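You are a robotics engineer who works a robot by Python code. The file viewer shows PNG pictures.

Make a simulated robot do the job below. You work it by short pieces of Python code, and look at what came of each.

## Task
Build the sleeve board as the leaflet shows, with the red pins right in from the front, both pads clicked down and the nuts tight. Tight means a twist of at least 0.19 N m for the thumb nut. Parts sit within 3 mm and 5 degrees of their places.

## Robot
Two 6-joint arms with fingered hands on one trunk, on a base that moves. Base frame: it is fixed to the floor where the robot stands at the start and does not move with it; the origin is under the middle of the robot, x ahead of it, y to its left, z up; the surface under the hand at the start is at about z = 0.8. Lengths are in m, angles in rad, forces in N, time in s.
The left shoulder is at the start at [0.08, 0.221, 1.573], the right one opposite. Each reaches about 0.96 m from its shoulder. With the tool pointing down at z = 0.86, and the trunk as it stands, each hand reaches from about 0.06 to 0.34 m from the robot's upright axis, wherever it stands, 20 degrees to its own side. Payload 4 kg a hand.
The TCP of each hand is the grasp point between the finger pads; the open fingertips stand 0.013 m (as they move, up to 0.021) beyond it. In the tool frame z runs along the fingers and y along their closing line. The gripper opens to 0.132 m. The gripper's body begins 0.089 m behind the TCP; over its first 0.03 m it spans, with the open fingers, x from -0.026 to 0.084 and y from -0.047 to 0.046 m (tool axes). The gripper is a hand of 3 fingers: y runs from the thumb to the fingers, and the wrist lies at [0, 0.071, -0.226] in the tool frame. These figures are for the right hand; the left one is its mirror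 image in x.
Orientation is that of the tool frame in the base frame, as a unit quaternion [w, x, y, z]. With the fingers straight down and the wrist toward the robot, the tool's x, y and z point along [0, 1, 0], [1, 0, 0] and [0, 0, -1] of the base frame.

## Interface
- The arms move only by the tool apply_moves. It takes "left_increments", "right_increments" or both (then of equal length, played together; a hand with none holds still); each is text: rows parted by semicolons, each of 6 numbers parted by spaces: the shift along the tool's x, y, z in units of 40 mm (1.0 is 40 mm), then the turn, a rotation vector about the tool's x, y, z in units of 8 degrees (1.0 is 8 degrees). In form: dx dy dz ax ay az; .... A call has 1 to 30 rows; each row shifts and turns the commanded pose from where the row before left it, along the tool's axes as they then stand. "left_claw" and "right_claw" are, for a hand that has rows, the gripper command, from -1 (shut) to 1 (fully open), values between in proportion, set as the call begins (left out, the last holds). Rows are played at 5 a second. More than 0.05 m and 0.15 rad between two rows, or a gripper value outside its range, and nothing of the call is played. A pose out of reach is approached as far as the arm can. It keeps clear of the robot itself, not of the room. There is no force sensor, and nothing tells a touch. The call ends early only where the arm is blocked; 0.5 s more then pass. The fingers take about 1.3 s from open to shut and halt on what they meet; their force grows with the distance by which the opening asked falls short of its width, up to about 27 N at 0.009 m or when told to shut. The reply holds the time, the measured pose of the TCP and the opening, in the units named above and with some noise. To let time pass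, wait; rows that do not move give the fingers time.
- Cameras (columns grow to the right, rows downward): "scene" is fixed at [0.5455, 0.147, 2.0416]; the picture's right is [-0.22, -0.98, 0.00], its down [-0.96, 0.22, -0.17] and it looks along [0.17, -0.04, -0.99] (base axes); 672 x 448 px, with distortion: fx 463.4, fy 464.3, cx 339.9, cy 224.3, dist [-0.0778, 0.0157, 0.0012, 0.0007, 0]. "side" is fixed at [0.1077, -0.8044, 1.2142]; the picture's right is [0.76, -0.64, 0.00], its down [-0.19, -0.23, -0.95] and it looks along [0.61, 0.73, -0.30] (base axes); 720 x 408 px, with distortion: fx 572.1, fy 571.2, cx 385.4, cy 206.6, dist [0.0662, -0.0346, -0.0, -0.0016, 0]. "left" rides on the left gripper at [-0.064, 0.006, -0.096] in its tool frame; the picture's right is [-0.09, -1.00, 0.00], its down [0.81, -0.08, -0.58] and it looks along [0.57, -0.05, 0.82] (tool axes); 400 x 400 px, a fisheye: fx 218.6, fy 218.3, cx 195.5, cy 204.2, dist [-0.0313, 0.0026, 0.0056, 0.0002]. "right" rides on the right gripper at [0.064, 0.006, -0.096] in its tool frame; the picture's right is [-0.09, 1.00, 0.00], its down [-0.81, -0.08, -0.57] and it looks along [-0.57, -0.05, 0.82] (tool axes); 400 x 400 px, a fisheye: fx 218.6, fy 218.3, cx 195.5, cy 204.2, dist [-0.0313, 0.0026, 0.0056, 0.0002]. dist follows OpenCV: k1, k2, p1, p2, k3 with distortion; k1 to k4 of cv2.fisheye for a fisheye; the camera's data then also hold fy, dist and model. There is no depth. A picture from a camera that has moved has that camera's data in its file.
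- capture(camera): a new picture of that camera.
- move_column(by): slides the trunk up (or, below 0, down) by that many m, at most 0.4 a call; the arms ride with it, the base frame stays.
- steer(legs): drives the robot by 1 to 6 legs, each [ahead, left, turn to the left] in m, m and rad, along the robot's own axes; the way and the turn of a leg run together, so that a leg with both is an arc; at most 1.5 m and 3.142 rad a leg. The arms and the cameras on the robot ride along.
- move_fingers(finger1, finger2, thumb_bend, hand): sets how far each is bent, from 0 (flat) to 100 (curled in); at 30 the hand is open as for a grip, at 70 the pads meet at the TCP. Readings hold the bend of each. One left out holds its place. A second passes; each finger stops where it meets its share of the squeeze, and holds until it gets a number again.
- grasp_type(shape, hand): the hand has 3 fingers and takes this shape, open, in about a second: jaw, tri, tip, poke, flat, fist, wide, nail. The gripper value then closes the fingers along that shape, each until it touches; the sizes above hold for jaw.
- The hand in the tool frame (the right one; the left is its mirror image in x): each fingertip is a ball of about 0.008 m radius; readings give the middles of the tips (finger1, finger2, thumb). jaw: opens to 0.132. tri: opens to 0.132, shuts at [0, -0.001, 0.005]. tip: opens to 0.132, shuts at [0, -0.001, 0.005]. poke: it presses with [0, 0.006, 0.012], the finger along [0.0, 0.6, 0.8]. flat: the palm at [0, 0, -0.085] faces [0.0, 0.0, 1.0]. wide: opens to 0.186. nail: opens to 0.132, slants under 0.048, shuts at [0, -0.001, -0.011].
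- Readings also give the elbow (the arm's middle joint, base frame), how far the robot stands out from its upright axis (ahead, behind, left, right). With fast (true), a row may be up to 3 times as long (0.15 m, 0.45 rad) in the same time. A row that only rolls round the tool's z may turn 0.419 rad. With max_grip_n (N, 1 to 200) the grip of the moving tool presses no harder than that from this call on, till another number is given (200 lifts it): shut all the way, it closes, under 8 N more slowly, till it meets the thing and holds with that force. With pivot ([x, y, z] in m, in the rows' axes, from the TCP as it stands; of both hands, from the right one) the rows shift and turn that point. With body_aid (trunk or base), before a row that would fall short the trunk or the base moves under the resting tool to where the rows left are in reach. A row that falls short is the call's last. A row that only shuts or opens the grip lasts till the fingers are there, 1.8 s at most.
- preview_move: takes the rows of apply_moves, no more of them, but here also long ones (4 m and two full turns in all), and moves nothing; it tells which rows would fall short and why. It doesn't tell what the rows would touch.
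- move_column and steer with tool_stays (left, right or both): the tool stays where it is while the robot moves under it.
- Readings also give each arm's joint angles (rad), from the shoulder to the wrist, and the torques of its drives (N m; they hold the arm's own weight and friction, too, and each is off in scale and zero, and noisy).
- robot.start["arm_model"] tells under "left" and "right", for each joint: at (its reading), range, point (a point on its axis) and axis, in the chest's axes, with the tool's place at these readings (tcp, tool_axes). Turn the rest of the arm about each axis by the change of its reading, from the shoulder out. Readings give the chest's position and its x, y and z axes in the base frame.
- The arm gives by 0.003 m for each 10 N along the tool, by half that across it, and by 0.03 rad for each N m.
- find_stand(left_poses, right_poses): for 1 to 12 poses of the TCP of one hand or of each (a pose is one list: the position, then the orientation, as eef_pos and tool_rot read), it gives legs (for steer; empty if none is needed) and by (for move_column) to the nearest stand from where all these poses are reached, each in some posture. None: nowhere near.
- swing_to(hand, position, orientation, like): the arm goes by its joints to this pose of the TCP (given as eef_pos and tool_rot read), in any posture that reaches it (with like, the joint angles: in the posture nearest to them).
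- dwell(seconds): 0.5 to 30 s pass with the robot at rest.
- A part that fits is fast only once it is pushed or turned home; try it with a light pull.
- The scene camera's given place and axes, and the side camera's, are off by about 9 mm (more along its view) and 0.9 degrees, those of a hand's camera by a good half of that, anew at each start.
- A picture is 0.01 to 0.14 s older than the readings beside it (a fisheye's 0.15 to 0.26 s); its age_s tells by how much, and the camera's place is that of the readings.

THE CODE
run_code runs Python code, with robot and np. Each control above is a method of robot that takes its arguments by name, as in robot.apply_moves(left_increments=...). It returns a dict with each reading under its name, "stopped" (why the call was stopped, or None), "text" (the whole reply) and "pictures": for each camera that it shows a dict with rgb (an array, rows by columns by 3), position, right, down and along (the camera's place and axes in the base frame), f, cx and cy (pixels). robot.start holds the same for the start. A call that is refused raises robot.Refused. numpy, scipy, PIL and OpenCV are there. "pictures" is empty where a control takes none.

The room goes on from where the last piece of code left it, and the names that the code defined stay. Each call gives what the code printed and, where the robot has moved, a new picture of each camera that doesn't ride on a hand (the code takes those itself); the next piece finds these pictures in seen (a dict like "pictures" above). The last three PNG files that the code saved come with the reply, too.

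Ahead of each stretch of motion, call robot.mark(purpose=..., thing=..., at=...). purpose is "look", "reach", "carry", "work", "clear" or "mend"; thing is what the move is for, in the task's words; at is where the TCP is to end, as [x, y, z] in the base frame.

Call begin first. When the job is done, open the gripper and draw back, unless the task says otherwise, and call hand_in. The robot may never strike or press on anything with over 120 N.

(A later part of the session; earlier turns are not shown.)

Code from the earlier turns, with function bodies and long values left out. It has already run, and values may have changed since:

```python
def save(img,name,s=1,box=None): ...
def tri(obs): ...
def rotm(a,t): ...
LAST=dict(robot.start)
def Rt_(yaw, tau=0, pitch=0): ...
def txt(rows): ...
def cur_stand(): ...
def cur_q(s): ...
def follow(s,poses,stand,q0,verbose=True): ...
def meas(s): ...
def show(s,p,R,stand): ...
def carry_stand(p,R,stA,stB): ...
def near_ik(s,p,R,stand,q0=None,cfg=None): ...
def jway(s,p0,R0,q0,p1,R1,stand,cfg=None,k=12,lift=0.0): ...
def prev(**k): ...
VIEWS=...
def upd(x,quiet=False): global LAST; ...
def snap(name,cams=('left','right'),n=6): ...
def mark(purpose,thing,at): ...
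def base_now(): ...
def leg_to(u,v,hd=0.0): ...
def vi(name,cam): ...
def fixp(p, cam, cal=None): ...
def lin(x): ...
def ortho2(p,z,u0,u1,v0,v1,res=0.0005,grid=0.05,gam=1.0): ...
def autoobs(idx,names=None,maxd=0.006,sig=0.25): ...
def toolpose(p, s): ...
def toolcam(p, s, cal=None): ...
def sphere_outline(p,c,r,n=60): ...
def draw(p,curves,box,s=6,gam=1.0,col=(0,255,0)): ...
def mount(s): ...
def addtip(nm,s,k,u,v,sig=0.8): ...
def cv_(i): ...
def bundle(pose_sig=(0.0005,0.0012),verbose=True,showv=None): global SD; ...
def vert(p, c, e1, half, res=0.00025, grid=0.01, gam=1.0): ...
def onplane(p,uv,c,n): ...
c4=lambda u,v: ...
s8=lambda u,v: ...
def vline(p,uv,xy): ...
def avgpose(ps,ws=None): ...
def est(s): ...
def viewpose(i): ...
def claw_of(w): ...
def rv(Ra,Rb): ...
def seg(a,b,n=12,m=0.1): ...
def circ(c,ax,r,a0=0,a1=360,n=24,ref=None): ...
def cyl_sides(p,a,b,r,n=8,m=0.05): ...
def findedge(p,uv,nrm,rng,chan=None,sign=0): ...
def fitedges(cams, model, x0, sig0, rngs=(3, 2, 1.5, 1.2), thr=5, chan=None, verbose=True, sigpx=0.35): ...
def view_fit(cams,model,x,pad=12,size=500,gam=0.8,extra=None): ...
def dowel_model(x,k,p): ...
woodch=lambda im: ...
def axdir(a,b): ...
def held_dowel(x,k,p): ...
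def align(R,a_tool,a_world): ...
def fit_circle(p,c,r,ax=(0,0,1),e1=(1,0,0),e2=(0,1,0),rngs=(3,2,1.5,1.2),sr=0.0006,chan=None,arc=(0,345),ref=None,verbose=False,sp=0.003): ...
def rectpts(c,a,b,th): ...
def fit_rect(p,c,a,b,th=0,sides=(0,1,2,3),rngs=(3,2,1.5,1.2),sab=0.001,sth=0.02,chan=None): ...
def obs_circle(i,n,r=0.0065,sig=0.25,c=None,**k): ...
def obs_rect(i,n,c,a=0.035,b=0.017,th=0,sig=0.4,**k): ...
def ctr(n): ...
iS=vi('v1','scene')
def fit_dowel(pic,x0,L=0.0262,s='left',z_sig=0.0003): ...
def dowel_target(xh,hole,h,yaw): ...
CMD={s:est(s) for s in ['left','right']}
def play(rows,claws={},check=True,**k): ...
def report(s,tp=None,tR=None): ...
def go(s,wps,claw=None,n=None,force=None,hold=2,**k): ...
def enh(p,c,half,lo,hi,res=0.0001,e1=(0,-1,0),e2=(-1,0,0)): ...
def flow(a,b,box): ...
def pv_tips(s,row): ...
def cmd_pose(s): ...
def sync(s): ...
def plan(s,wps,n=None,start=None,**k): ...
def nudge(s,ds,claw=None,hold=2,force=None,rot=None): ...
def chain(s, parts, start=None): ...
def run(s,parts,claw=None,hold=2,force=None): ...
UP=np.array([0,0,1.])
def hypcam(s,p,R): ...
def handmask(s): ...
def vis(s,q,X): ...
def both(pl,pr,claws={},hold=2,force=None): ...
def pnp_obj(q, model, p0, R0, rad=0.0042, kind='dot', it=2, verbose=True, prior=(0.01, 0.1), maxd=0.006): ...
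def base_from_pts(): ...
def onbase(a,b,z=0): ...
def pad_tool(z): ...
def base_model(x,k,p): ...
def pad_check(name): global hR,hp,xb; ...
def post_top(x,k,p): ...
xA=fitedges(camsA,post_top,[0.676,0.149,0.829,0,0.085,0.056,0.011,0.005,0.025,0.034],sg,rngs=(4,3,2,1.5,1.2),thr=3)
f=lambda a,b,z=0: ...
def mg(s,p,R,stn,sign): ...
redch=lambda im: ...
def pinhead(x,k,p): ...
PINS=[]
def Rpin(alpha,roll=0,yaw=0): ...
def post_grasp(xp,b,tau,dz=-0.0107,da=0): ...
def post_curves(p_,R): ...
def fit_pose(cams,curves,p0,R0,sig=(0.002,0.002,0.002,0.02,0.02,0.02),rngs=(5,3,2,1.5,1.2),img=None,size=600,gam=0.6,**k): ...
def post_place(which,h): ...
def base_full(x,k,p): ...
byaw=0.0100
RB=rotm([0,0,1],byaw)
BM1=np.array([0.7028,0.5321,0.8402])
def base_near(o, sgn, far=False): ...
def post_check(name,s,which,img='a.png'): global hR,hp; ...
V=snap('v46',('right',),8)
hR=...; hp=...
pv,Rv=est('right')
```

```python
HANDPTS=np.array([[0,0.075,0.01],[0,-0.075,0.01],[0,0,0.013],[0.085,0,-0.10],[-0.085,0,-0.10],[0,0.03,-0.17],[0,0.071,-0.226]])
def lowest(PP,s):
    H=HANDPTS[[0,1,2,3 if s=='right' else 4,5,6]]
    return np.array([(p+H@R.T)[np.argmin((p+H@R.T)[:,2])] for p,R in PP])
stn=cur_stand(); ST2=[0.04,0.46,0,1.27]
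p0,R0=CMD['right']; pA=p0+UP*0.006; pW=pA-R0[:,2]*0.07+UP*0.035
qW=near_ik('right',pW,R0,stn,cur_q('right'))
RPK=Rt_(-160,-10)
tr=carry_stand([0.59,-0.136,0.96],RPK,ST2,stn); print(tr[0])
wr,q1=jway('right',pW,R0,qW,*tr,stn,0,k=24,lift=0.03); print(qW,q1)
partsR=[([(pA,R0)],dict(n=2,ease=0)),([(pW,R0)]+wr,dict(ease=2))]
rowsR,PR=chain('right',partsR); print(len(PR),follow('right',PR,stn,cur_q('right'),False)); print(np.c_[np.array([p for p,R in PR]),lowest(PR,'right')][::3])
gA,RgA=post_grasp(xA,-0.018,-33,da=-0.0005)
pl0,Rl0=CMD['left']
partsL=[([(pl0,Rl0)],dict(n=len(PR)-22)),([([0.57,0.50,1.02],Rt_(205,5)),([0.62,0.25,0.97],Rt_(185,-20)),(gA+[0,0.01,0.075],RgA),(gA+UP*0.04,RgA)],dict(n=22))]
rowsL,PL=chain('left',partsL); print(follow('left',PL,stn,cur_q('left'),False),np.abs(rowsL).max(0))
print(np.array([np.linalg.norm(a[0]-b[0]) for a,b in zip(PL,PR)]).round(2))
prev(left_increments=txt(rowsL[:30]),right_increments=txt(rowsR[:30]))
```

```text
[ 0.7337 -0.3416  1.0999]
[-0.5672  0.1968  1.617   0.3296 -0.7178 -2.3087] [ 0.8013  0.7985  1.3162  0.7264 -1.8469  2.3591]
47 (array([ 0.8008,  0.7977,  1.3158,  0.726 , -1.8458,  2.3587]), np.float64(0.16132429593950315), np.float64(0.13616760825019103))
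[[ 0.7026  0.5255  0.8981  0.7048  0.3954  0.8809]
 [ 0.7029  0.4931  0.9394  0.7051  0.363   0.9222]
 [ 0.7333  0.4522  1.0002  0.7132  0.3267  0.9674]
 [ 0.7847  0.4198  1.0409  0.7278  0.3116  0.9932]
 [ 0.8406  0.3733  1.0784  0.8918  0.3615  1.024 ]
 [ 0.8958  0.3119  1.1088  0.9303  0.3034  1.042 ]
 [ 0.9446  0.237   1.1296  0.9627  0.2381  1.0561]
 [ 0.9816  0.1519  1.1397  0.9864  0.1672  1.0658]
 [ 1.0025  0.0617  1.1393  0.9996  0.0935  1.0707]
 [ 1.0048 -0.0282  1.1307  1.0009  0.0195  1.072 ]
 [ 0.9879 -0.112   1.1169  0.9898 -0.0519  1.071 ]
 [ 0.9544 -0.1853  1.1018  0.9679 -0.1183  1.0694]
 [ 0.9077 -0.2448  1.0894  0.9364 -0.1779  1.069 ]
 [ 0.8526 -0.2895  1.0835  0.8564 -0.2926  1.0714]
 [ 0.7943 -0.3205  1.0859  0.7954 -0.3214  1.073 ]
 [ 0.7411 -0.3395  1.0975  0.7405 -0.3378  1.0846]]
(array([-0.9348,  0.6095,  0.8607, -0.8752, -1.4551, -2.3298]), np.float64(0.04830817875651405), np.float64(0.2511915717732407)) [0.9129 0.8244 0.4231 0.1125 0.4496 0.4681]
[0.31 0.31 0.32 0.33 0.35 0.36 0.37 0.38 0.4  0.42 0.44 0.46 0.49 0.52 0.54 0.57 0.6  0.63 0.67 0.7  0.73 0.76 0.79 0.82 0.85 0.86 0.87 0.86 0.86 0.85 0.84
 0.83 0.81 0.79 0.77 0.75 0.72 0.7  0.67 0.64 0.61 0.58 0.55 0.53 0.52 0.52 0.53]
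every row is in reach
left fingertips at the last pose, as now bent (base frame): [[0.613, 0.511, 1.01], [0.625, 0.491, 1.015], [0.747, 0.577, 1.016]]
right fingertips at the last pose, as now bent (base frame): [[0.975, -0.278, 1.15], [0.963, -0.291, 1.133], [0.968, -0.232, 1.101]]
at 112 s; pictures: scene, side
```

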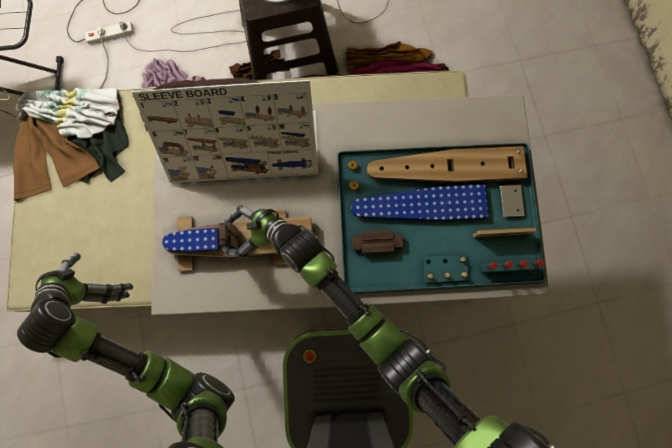

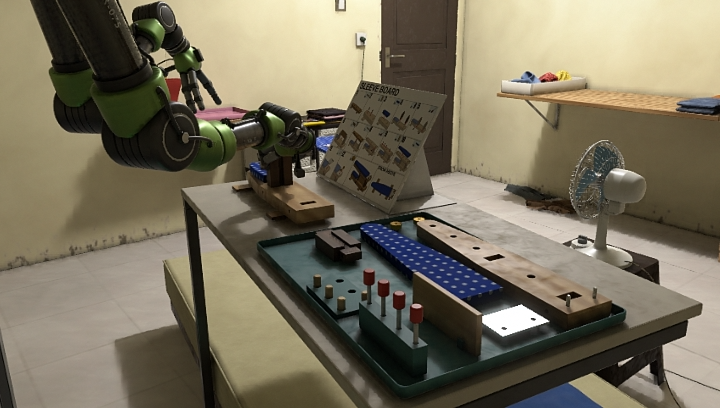

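```python
print(tri([(cv_(iS),(310,81)),(cv_(vi('v1','side')),(447,94))]))
wr2=[(p+np.array([-0.12,-0.03,0])*np.sin(np.pi*(k+1)/len(wr))**1.5,R) for k,(p,R) in enumerate(wr)]
partsR=[([(pA,R0)],dict(n=2,ease=0)),([(pW,R0)]+wr2,dict(ease=2))]
rowsR,PR=chain('right',partsR); print(len(PR),follow('right',PR,stn,cur_q('right'),False)); print(np.c_[np.array([p for p,R in PR]),lowest(PR,'right')][6:24:3])
partsL=[([(pl0,Rl0)],dict(n=len(PR)-26)),([([0.57,0.50,1.02],Rt_(211,5)),([0.62,0.25,0.97],Rt_(188,-20)),(gA+[0,0.01,0.075],RgA),(gA+UP*0.04,RgA)],dict(n=26))]
rowsL,PL=chain('left',partsL); print(follow('left',PL,stn,cur_q('left'),False))
mark('clear','post',pW)
# let go first, unloading on the way
x=play({'right':rowsR[:2]},{'right':claw_of(0.075)})
mark('reach','post',gA)
x=play({'right':rowsR[2:26],'left':rowsL[2:26]})
x=play({'right':rowsR[26:],'left':rowsL[26:]},{'left':claw_of(0.062),'right':claw_of(0.03)})
report('right',*PR[-1])
x=run('left',[([(gA+UP*0.028,RgA)],dict(n=2))])
V=snap('v47',('left','right'),8); i47=vi('v47','left'); autoobs([i47,vi('v47','right')],names=lambda n:n[0] in 'Lhp',maxd=0.004)
E=bundle((0.0008,0.0015),showv=2)
pA_,RA_=fit_pose([cv_(i47)],post_curves,xA[:3],rotm([0,0,1],xA[3]),sig=(0.002,0.002,0.001,0.003,0.003,0.02),img='a.png',thr=3)
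pv,Rv=viewpose(i47); print(pA_,rv(RA_,np.eye(3)),pv,CMD['left'][0],rv(Rv,CMD['left'][1]))
print([RA_.T@(pv+Rv@np.array(t)-pA_) for t in LAST['left_fingertips']])
save(np.hstack([V['left']['rgb'],V['right']['rgb']]),'b.png',2)
```

```text
(array([1.0231, 0.2946, 1.0667]), [array([ 0.3, -0.5]), array([-0.6,  0.2])])
47 (array([ 0.8008,  0.7977,  1.3158,  0.726 , -1.8458,  2.3587]), np.float64(0.16132429593950293), np.float64(0.13619653563123402))
[[0.7265 0.4505 1.0002 0.7064 0.325  0.9674]
 [0.7581 0.4131 1.0409 0.7011 0.305  0.9933]
 [0.7894 0.3605 1.0784 0.8406 0.3487 1.024 ]
 [0.8199 0.2929 1.1088 0.8544 0.2844 1.042 ]
 [0.8472 0.2126 1.1296 0.8652 0.2137 1.0561]
 [0.8689 0.1238 1.1397 0.8737 0.1391 1.0658]]
(array([-0.9348,  0.6095,  0.8607, -0.8752, -1.4551, -2.3298]), np.float64(0.05099671226729985), np.float64(0.2113819800340302))
right t 123.4 p [ 0.7316 -0.342   1.0992] err mm [-2.1 -0.4 -0.7] deg [-0.24  0.02 -0.13] | vs cmd [-2.1 -0.4 -0.7] [-0.24  0.02 -0.13] w 0.0296 tips [[0.0125, 0.0231, 0.0055], [-0.0125, 0.0234, 0.0045], [-0.0003, -0.0245, 0.0037]] q [ 0.81  0.78  1.38  0.73 -1.87  2.38] tq [-0.48 23.93  5.82  0.84  0.27 -0.01]
left t 124.3 p [0.6732 0.1278 0.8524] err mm [-1.2 -0.2 -1.1] deg [-0.04  0.05 -0.02] | vs cmd [-1.2 -0.2 -1.1] [-0.04  0.05 -0.02] w 0.0621 tips [[-0.0117, 0.0394, 0.0045], [0.0121, 0.0389, 0.0056], [-0.0008, -0.0401, 0.004]] q [-0.94  0.58  0.88 -0.88 -1.45 -2.32] tq [-1.24 22.3   7.56 -0.71 -0.02 -0.24]
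v47 left 16; v47 right 19; 
left [-0.92  0.55  6.58  5.02 -0.39  4.17] +- [0.27 0.23 0.34 1.27 1.32 1.06]
right [-2.1   1.85  5.62 -5.05 -2.71  2.26] +- [0.33 0.3  0.36 1.2  1.16 1.15]
scene [ -3.41  -0.75 -10.42   1.34  -9.74   7.17] +- [3.98 6.24 1.19 5.02 3.12 0.92]
side [-0.15 -1.2  -1.04 -1.44 -1.11 -3.64] +- [5.17 6.01 5.69 5.03 4.18 6.29]
v47 left 16 rms 0.13 [-0.41 -0.59 -0.16  1.02  0.14  0.85]
v47 right 19 rms 0.17 [ 0.08  0.21 -0.11 -0.24  1.2  -1.22]
fit [-0.0012  0.0002 -0.001   0.0002  0.0003 -0.0006] sd*1e3 [0.04 0.06 0.1  2.14 2.77 0.83] n 111 / 112 med 0.17
[0.6738 0.1487 0.8312] [ 0.0125  0.0198 -0.3051] [0.672  0.1291 0.8525] [0.6744 0.128  0.8535] [-0.0184  0.0872 -0.0307]
[array([-0.0411, -0.0073,  0.024 ]), array([-0.0406, -0.0267,  0.0101]), array([ 0.0384, -0.0167,  0.0184])]
at 124 s; pictures: scene, side, a.png, b.png
```

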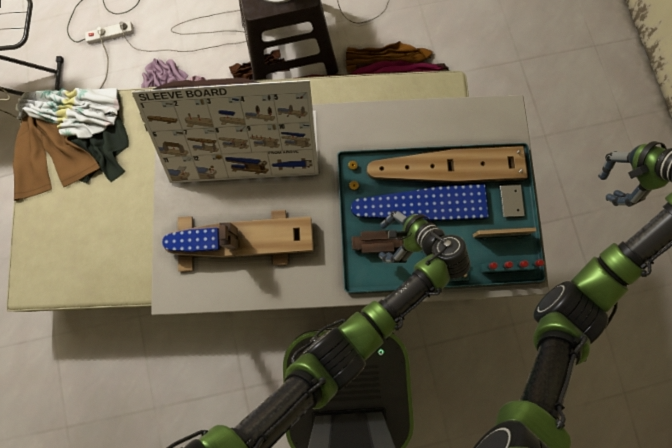

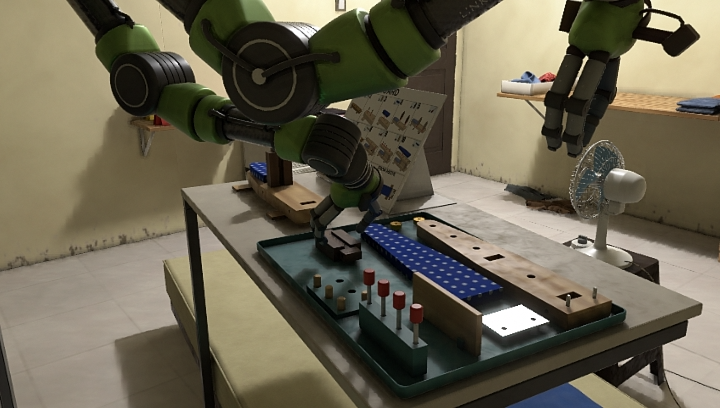

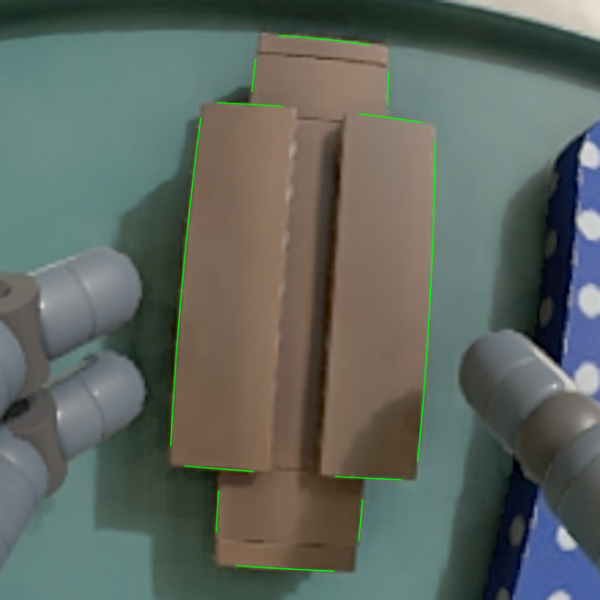

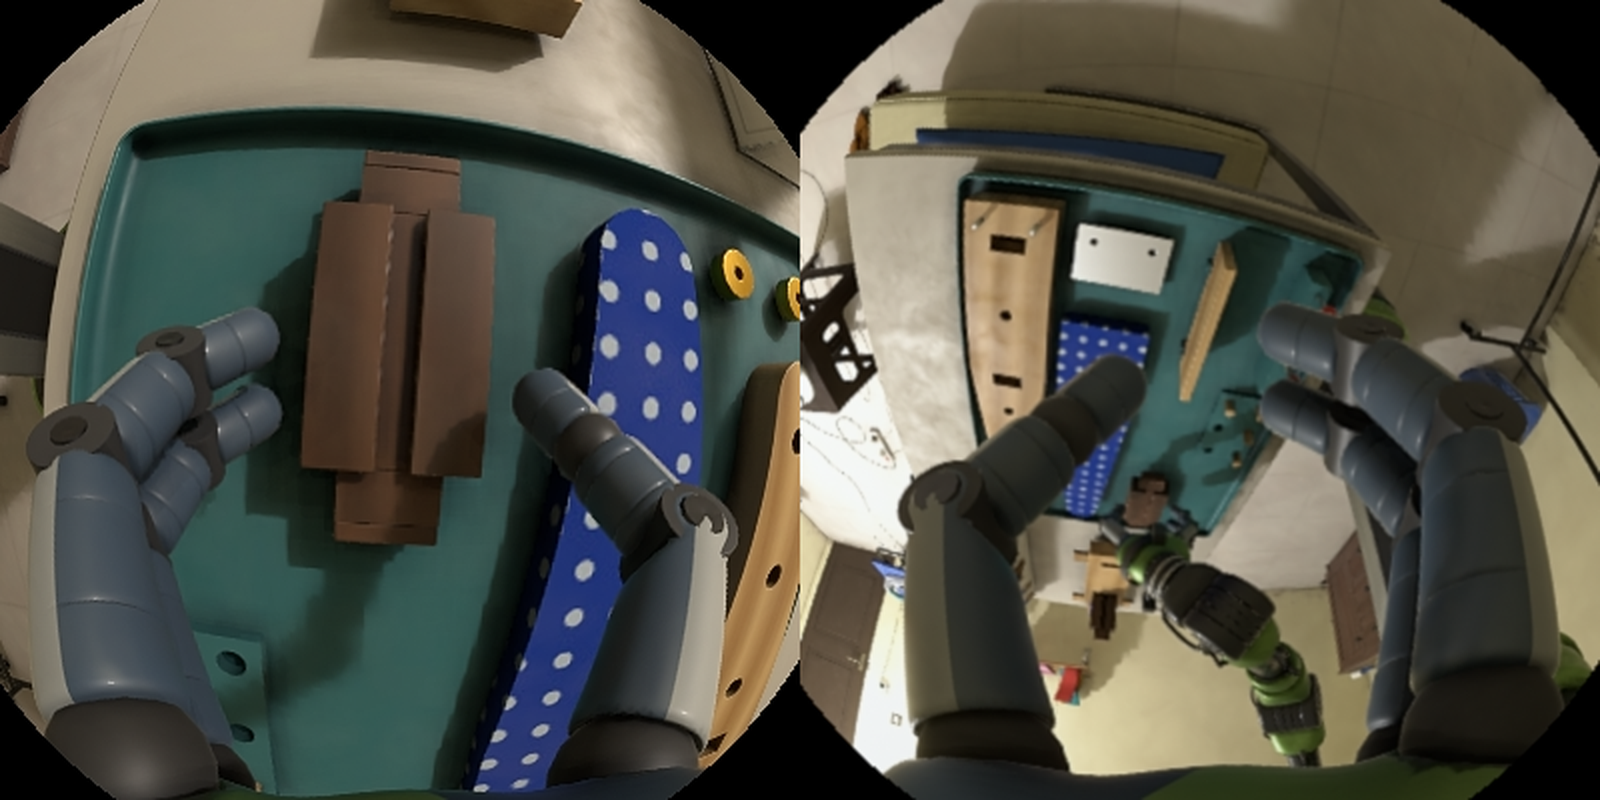

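```python
x=run('left',[([(gA+[0.0008,-0.0005,-0.001],RgA)],dict(n=5,ease=1))],hold=0)
x=play({'left':np.zeros((1,6))},{'left':-1},max_grip_n=27); report('left')
V=snap('v48',('left',),6); pv,Rv=est('left')
hp,hR=fit_pose([toolcam(V['left'],'left')],post_curves,Rv.T@(pA_-pv),Rv.T@RA_,sig=(0.002,0.002,0.002,0.01,0.01,0.02),thr=3,img='a.png')
print([hR.T@(np.array(t)-hp) for t in LAST['left_fingertips']])
stn=cur_stand(); tl=carry_stand(*post_place(2,0.025+0.06),ST2,stn); print(tl[0])
p0,R0=CMD['left']
partsL=[([(p0+UP*0.03,R0)],dict(n=4,ease=1)),([(p0+[0.02,0,0.09],Rt_(180,-22)),tl],dict(ease=2))]
print(follow('left',chain('left',partsL)[1],stn,cur_q('left'),False))
show('left',*post_place(2,0.085),ST2); show('left',*post_place(2,0.0),ST2)
```

```text
left t 126.2 p [0.6736 0.1282 0.8241] err mm [-1.7  0.7 -0.4] deg [-0.07  0.19 -0.06] | vs cmd [-1.7  0.7 -0.4] [-0.07  0.19 -0.06] w 0.0621 tips [[-0.0117, 0.0394, 0.0045], [0.0121, 0.0389, 0.0056], [-0.0008, -0.0401, 0.004]] q [-0.94  0.63  0.72 -0.89 -1.38 -2.22] tq [ 0.59 21.15  6.49 -0.47  0.09 -0.19]
left t 127.5 p [0.6741 0.1279 0.8241]  | vs cmd [-1.2  0.5 -0.4] [-0.01  0.31 -0.03] w 0.0506 tips [[-0.012, 0.0342, 0.0042], [0.012, 0.0358, 0.0057], [-0.0005, -0.0325, 0.0037]] q [-0.94  0.63  0.71 -0.89 -1.38 -2.23] tq [ 0.09 21.4   5.88 -0.65  0.16 -0.13]
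fit [ 0.0005 -0.0004  0.0009 -0.0007 -0.     -0.0043] sd*1e3 [0.05 0.06 0.07 2.08 4.98 0.69] n 110 / 112 med 0.25
[array([-0.0342, -0.0082, -0.0049]), array([-0.0358, -0.0275, -0.0192]), array([ 0.0325, -0.0178, -0.011 ])]
[0.849  0.1563 1.1291]
(array([-0.236 ,  0.5252,  1.5888,  0.5539, -1.1106, -2.4799]), np.float64(0.46734652820955436), np.float64(0.18406719253046067))
left [0.7042 0.3673 0.9881] [-0.24  0.53  1.59  0.55 -1.11 -2.48] m 0.52 B m 0.27 elb [0.33 0.63 0.97]
left [0.7042 0.3673 0.9031] [-0.24  0.45  1.45  0.63 -0.93 -2.62] m 0.38 B m 0.35 elb [0.31 0.63 0.95]
at 127 s; pictures: scene, side, a.png
```

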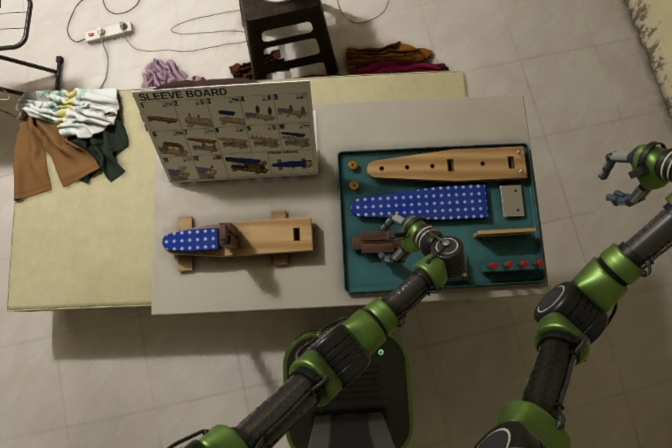

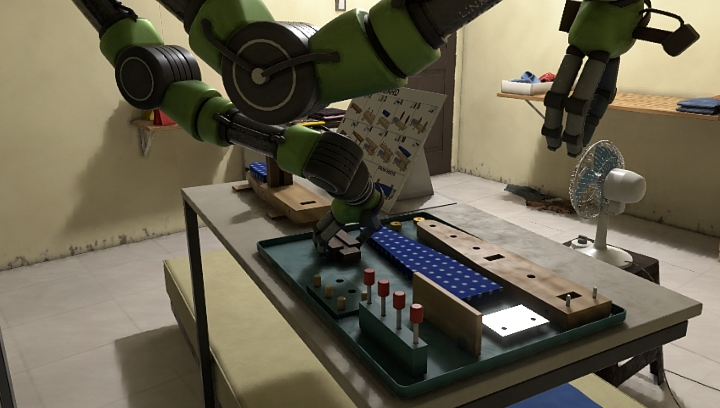

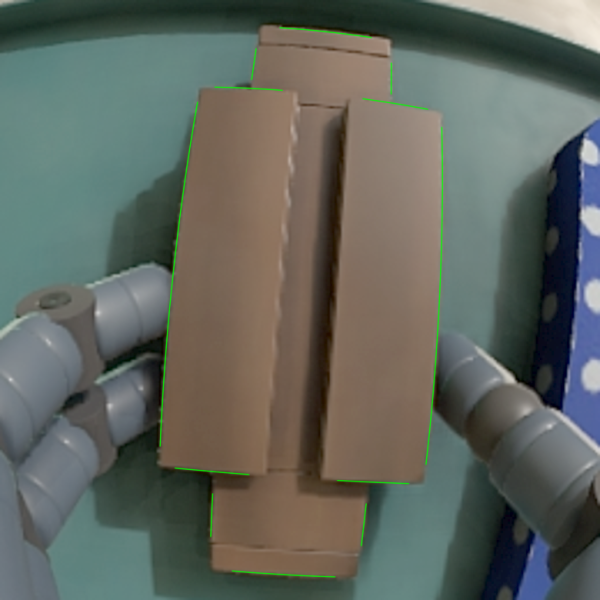

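```python
mark('carry','post',post_place(2,0)[0])
x=run('left',partsL,hold=0)
x=upd(robot.steer(legs=[leg_to(0.035,0.457)])); print(base_now(),meas('left')[0],meas('right')[0])
x=upd(robot.move_column(by=1.27-cur_stand()[3])); print(cur_stand(),meas('left')[0],meas('right')[0])
sync('left'); sync('right'); report('left'); report('right')
V=snap('v49',('left','right'),8); save(np.hstack([V['left']['rgb'],V['right']['rgb']]),'a.png',2)
```

```text
left t 131.7 p [0.848  0.1577 1.1294] err mm [-1.   1.4  0.3] deg [-0.11 -0.08 -0.12] | vs cmd [-1.   1.4  0.3] [-0.11 -0.08 -0.12] w 0.0508 tips [[-0.012, 0.0342, 0.0042], [0.012, 0.0358, 0.0057], [0.0006, -0.0325, 0.0025]] q [-0.24  0.52  1.62  0.55 -1.12 -2.47] tq [-1.09 21.52  8.37  0.86  0.9   0.03]
[0.0353 0.4616 0.0015] [0.7066 0.3658 1.1286] [ 0.5883 -0.1343  1.1007]
[np.float64(0.043162841000310107), np.float64(0.4600848716886722), np.float64(0.0015329251994329607), np.float64(1.2704)] [0.7046 0.3657 0.9891] [ 0.5875 -0.1327  0.9611]
sync left [-143.9  209.2 -139. ] [-0.13 -0.14 -0.42]
sync right [-147.   207.5 -140.2] [ 0.03 -0.13 -0.47]
left t 136.9 p [0.7057 0.3657 0.9895]  | vs cmd [ 0.5  0.2 -0.5] [-0.03  0.05  0.03] w 0.0504 tips [[-0.012, 0.0338, 0.005], [0.0114, 0.0336, 0.0056], [0.0005, -0.0319, 0.0041]] q [-0.24  0.52  1.62  0.55 -1.12 -2.47] tq [-0.52 21.15  8.04  0.81  0.87  0.02]
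right t 136.9 p [ 0.5867 -0.1324  0.9611]  | vs cmd [-0.   1.6  1.4] [0.03 0.1  0.06] w 0.0296 tips [[0.0125, 0.0231, 0.0055], [-0.0125, 0.0234, 0.0045], [-0.0003, -0.0245, 0.0037]] q [ 0.81  0.78  1.36  0.74 -1.87  2.38] tq [-0.26 24.18  5.21  0.74  0.43 -0.07]
at 137 s; pictures: scene, side, a.png
```

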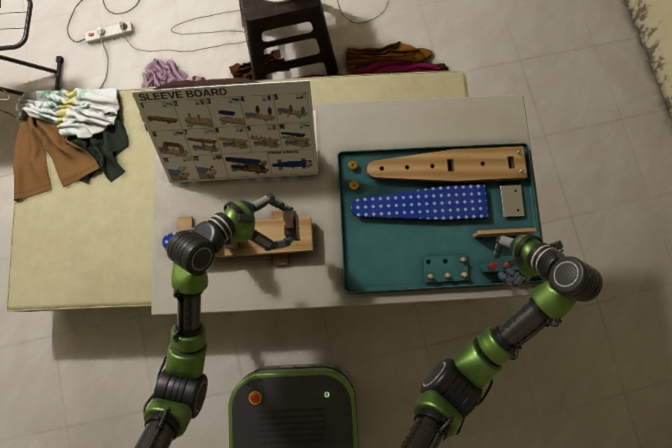

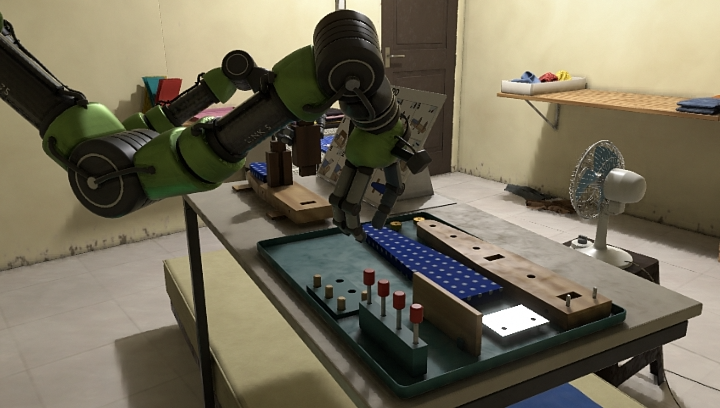

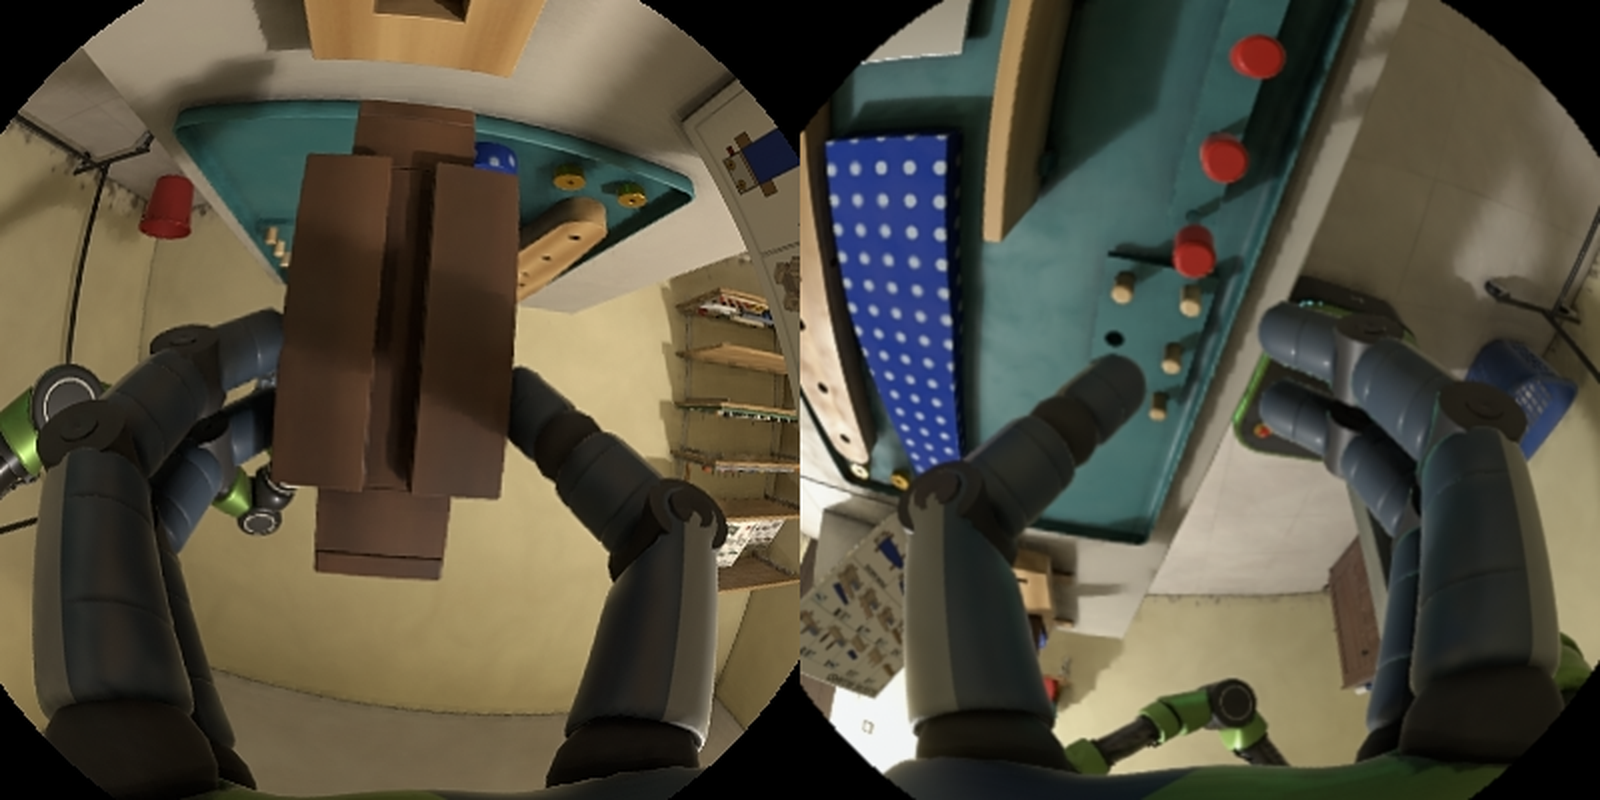

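```python
hp,hR=fit_pose([toolcam(V['left'],'left')],post_curves,hp,hR,thr=3)
BM1=np.array([0.7022,0.5323,0.8402])
tp,tR=post_place(2,0.025+0.010)
x=run('left',[([(tp,tR)],dict(n=6))])
V=snap('v50',('left','side','scene'),8); e,er=post_check('v50','left',2)
save((255*(V['side']['rgb']/255.)**0.6),'c.png',8,(230,80,360,220))
```

```text
fit [-0.0007 -0.0005  0.0004  0.0093 -0.0068 -0.0079] sd*1e3 [0.05 0.06 0.07 2.12 5.03 0.68] n 111 / 112 med 0.18
left t 139.2 p [0.7044 0.3662 0.9373] err mm [ 0.1 -1.  -0.4] deg [0.02 0.02 0.22] | vs cmd [ 0.1 -1.  -0.4] [0.02 0.02 0.22] w 0.0504 tips [[-0.012, 0.0338, 0.005], [0.0114, 0.0336, 0.0056], [0.0005, -0.0319, 0.0041]] q [-0.24  0.46  1.54  0.6  -1.02 -2.55] tq [-1.09 21.05  8.57  0.84  0.77  0.17]
fit [ 0.     -0.     -0.      0.0011  0.0001  0.001 ] sd*1e3 [0.05 0.06 0.07 1.99 4.63 0.71] n 111 / 112 med 0.20
fit [ 0.0007 -0.0011 -0.0005  0.0002  0.0002  0.0022] sd*1e3 [0.25 0.13 0.22 1.35 1.44 1.59] n 68 / 76 med 0.06
base seen at [0.7029 0.5312 0.8397] hand [0.7046 0.3661 0.938 ] vs cmd [ 0.2685 -1.1255  0.3842]
tip in base mm [-1.1227 -0.166  11.1219] rot err [0.0878 0.0354 0.1328]
at 139 s; pictures: scene, side, b.png, a.png, c.png
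```

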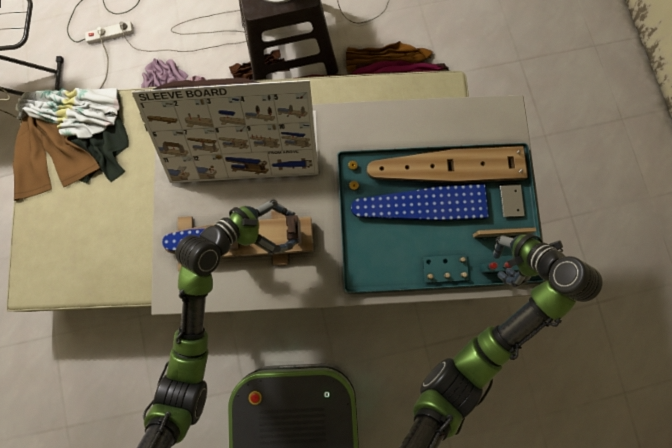

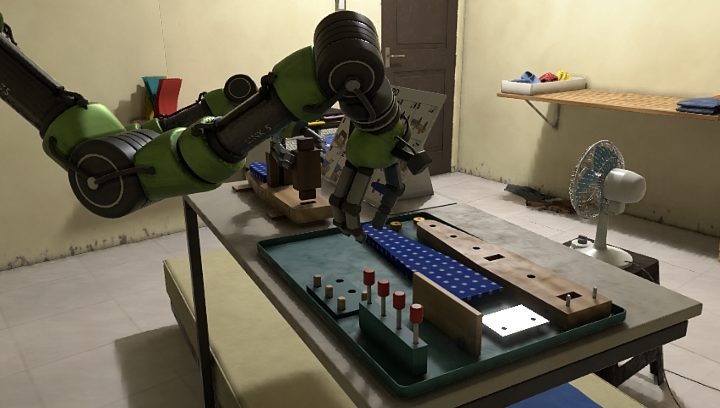

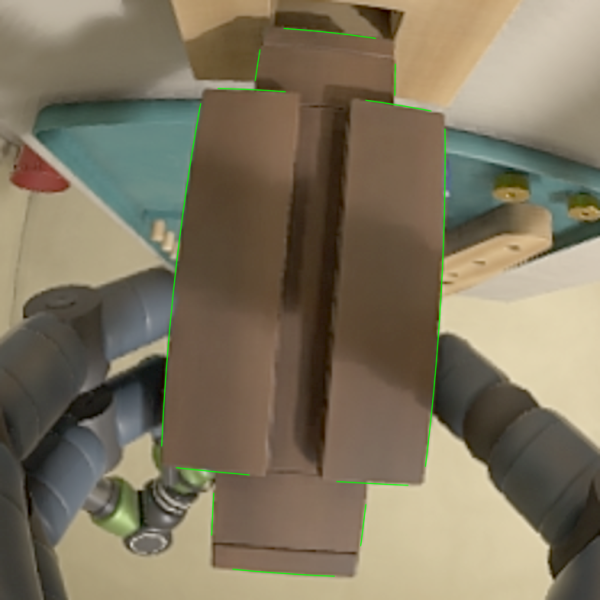

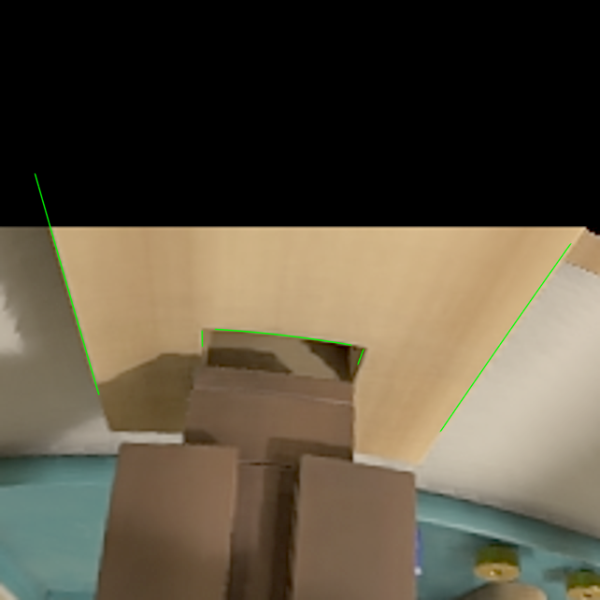

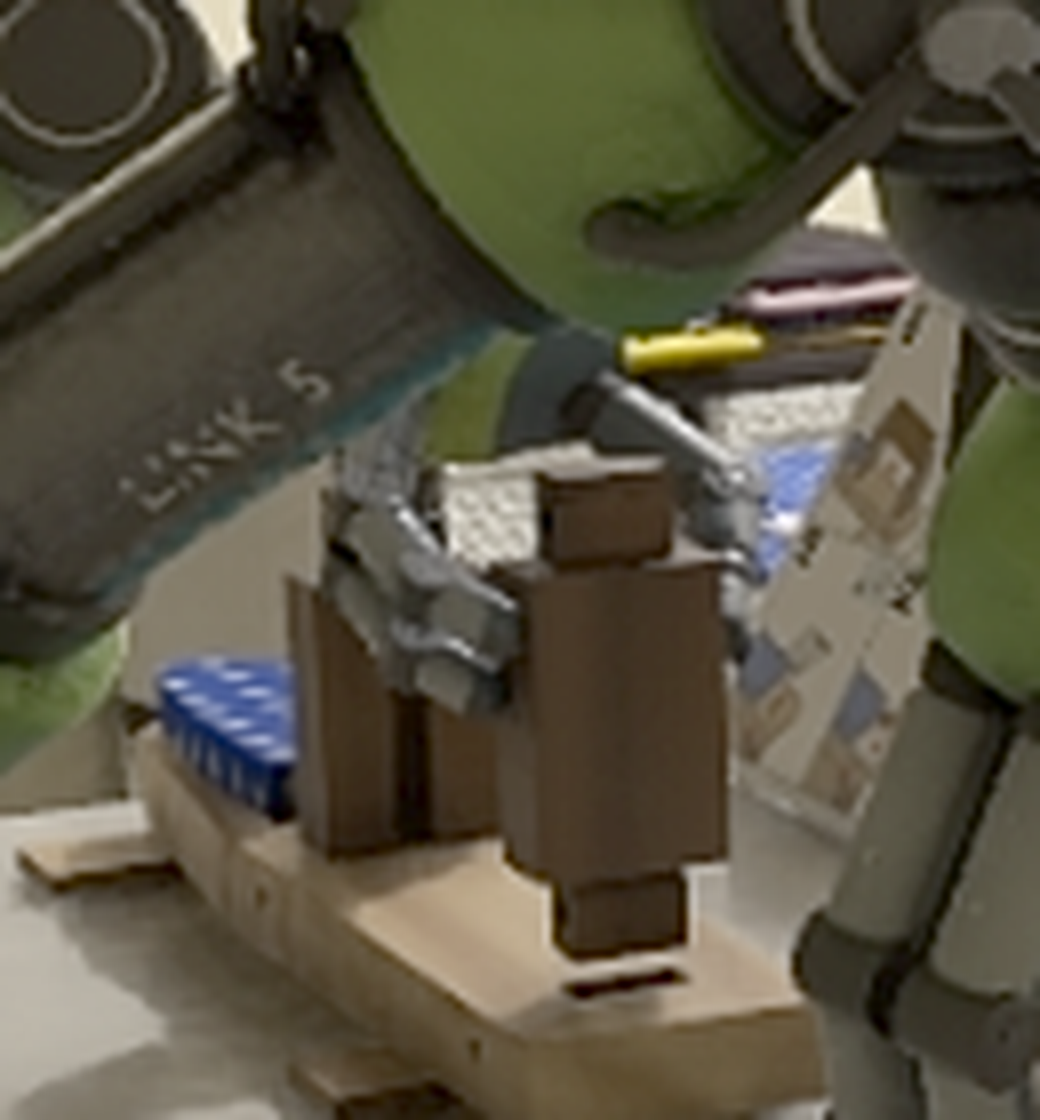

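```python
x=nudge('left',[(0.001,0,-0.004),(0,0,-0.004),(0,0,-0.003),(0,0,-0.003),(0,0,-0.003),(0,0,-0.004)])
V=snap('v51',('left',),8); e,er=post_check('v51','left',2)
```

```text
left t 140.9 p [0.705  0.3663 0.9172]  | vs cmd [-0.3 -0.9  0.6] [0.04 0.02 0.16] w 0.0504 tips [[-0.012, 0.0338, 0.005], [0.0114, 0.0336, 0.0056], [0.0005, -0.0319, 0.0041]] q [-0.24  0.45  1.5   0.62 -0.97 -2.58] tq [-0.82 19.81  7.92  0.83  0.86  0.12]
fit [ 0.0001  0.      0.0001  0.0015  0.0007 -0.0015] sd*1e3 [0.04 0.06 0.07 2.19 4.44 0.75] n 105 / 112 med 0.20
fit [ 0.0013 -0.0006 -0.0015  0.0012  0.0001  0.0014] sd*1e3 [0.19 0.12 0.19 1.24 1.43 1.26] n 75 / 76 med 0.08
base seen at [0.7035 0.5317 0.8387] hand [0.7057 0.3663 0.9167] vs cmd [ 0.3435 -0.9234  0.0588]
tip in base mm [-0.39   -0.2599 -9.0722] rot err [ 0.1265 -0.0085  0.082 ]
at 141 s; pictures: scene, side, b.png, a.png
```

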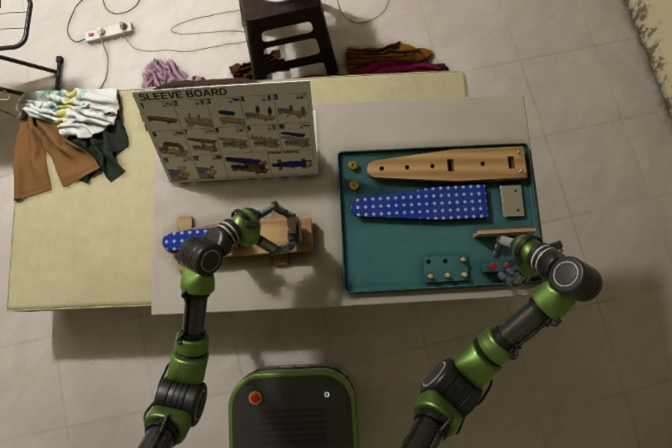

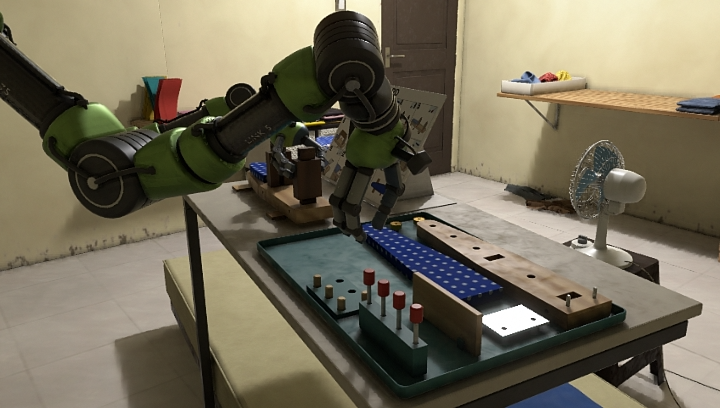

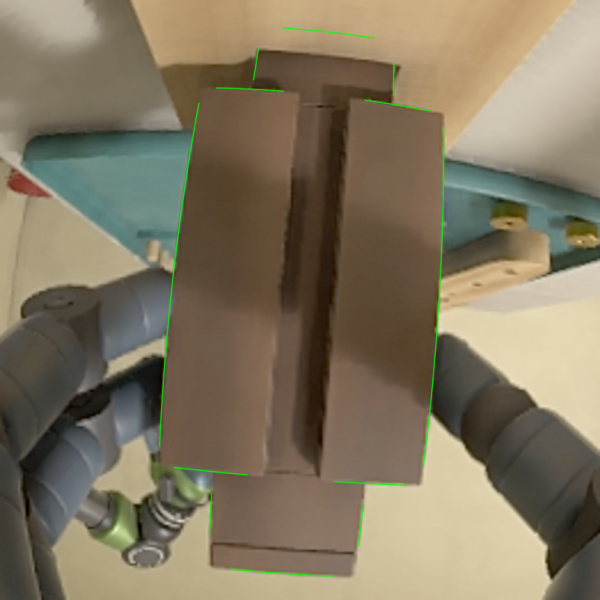

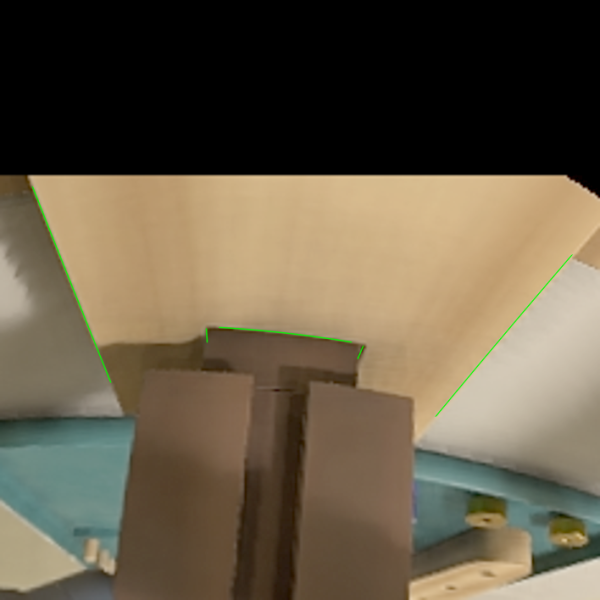

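```python
i49=vi('v49','right'); autoobs([i49],names=lambda n:n[0] in 'L',maxd=0.004); E=bundle((0.0008,0.0015),verbose=False)
for k in range(3):
    PINS[k]=fitedges([cv_(i49),cv_(vi('v3','right')),cv_(vi('v0','right')),cv_(vi('v2','right'))],pinhead,PINS[k],[0.002,0.002,0.002,0.001,0.002],rngs=(3,2,1.5),chan=redch,thr=8)
def pin_grasp(k,R): return PINS[k][:3]-UP*0.007-R@np.array([0,0.003,0.0047])
g=pin_grasp(0,RPK); p0,R0=CMD['left']
mark('work','post',p0-UP*0.016)
x=both([([(p0-UP*0.0195,R0)],dict(n=7,ease=2))],[([(g+UP*0.035,RPK),(g+UP*0.024,RPK)],dict(n=7))],{'right':claw_of(0.024)})
V=snap('v52',('left','right'),8)
hpL,hRL=fit_pose([toolcam(V['left'],'left')],post_curves,hp,hR,sig=(0.001,0.002,0.001,0.01,0.01,0.01),thr=3,rngs=(4,3,2,1.5,1.2))
pv,Rv=est('left'); print('shoulder',(pv+Rv@(hpL+hRL@[0,0.0425,-0.0139])))
i52=vi('v52','right'); autoobs([i52],names=lambda n:n[0] in 'L',maxd=0.004); E=bundle((0.0008,0.0015),verbose=False)
xx=fitedges([cv_(i52)],pinhead,PINS[0],[0.002,0.002,0.0005,0.0003,0.0005],rngs=(4,3,2,1.5),chan=redch,thr=8); pv,Rv=viewpose(i52); print(pv-CMD['right'][0],Rv.T@(xx[:3]-UP*0.007-pv))
save(draw(V['left'],[],(120,20,290,140),6,0.6),'a.png'); save(draw(cv_(i52),pinhead(xx,0,cv_(i52)),(100,60,300,260),5,0.7),'b.png')
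```

```text
v49 right 39; 
fit [ 0.5895 -0.136   0.8942  0.0075  0.0195] sd*1e3 [0.08 0.08 0.22 0.07 0.42] n 117 / 144 med 0.21
fit [ 0.5895 -0.1759  0.8947  0.0074  0.0198] sd*1e3 [0.07 0.08 0.23 0.07 0.41] n 121 / 144 med 0.20
fit [ 0.5894 -0.2156  0.8947  0.0075  0.0191] sd*1e3 [0.07 0.07 0.22 0.06 0.41] n 122 / 144 med 0.18
left t 143.0 p [0.7048 0.3667 0.9015] err mm [-0.5 -0.6  4.4] deg [-0.3  -0.18  0.24] | vs cmd [-0.5 -0.6  4.4] [-0.3  -0.18  0.24] w 0.0505 tips [[-0.012, 0.0338, 0.005], [0.0114, 0.0336, 0.0056], [0.0003, -0.0329, 0.0033]] q [-0.23  0.44  1.47  0.64 -0.93 -2.62] tq [-1.03 14.4   4.09 -0.78 -0.32 -0.66]
right t 143.0 p [ 0.5923 -0.1346  0.9173] err mm [-0.3  1.1  1.4] deg [ 0.09 -0.08 -0.25] | vs cmd [-0.3  1.1  1.4] [ 0.09 -0.08 -0.25] w 0.0239 tips [[0.012, 0.02, 0.0044], [-0.012, 0.0203, 0.0044], [-0.0005, -0.0216, 0.0045]] q [ 0.8   0.74  1.29  0.72 -1.78  2.31] tq [ 0.02 24.39  5.98  0.86  0.29 -0.05]
fit [ 0.0002 -0.0005  0.     -0.0024  0.0008  0.0035] sd*1e3 [0.05 0.07 0.07 2.56 4.52 0.87] n 97 / 112 med 0.17
shoulder [0.7045 0.3608 0.8396]
v52 right 33; 
fit [ 0.5872 -0.1358  0.8943  0.0079  0.0192] sd*1e3 [0.14 0.33 0.48 0.07 0.32] n 36 / 36 med 0.08
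[-0.0011  0.0018  0.0016] [0.0056 0.0048 0.0297]
at 143 s; pictures: scene, side, a.png, b.png
```

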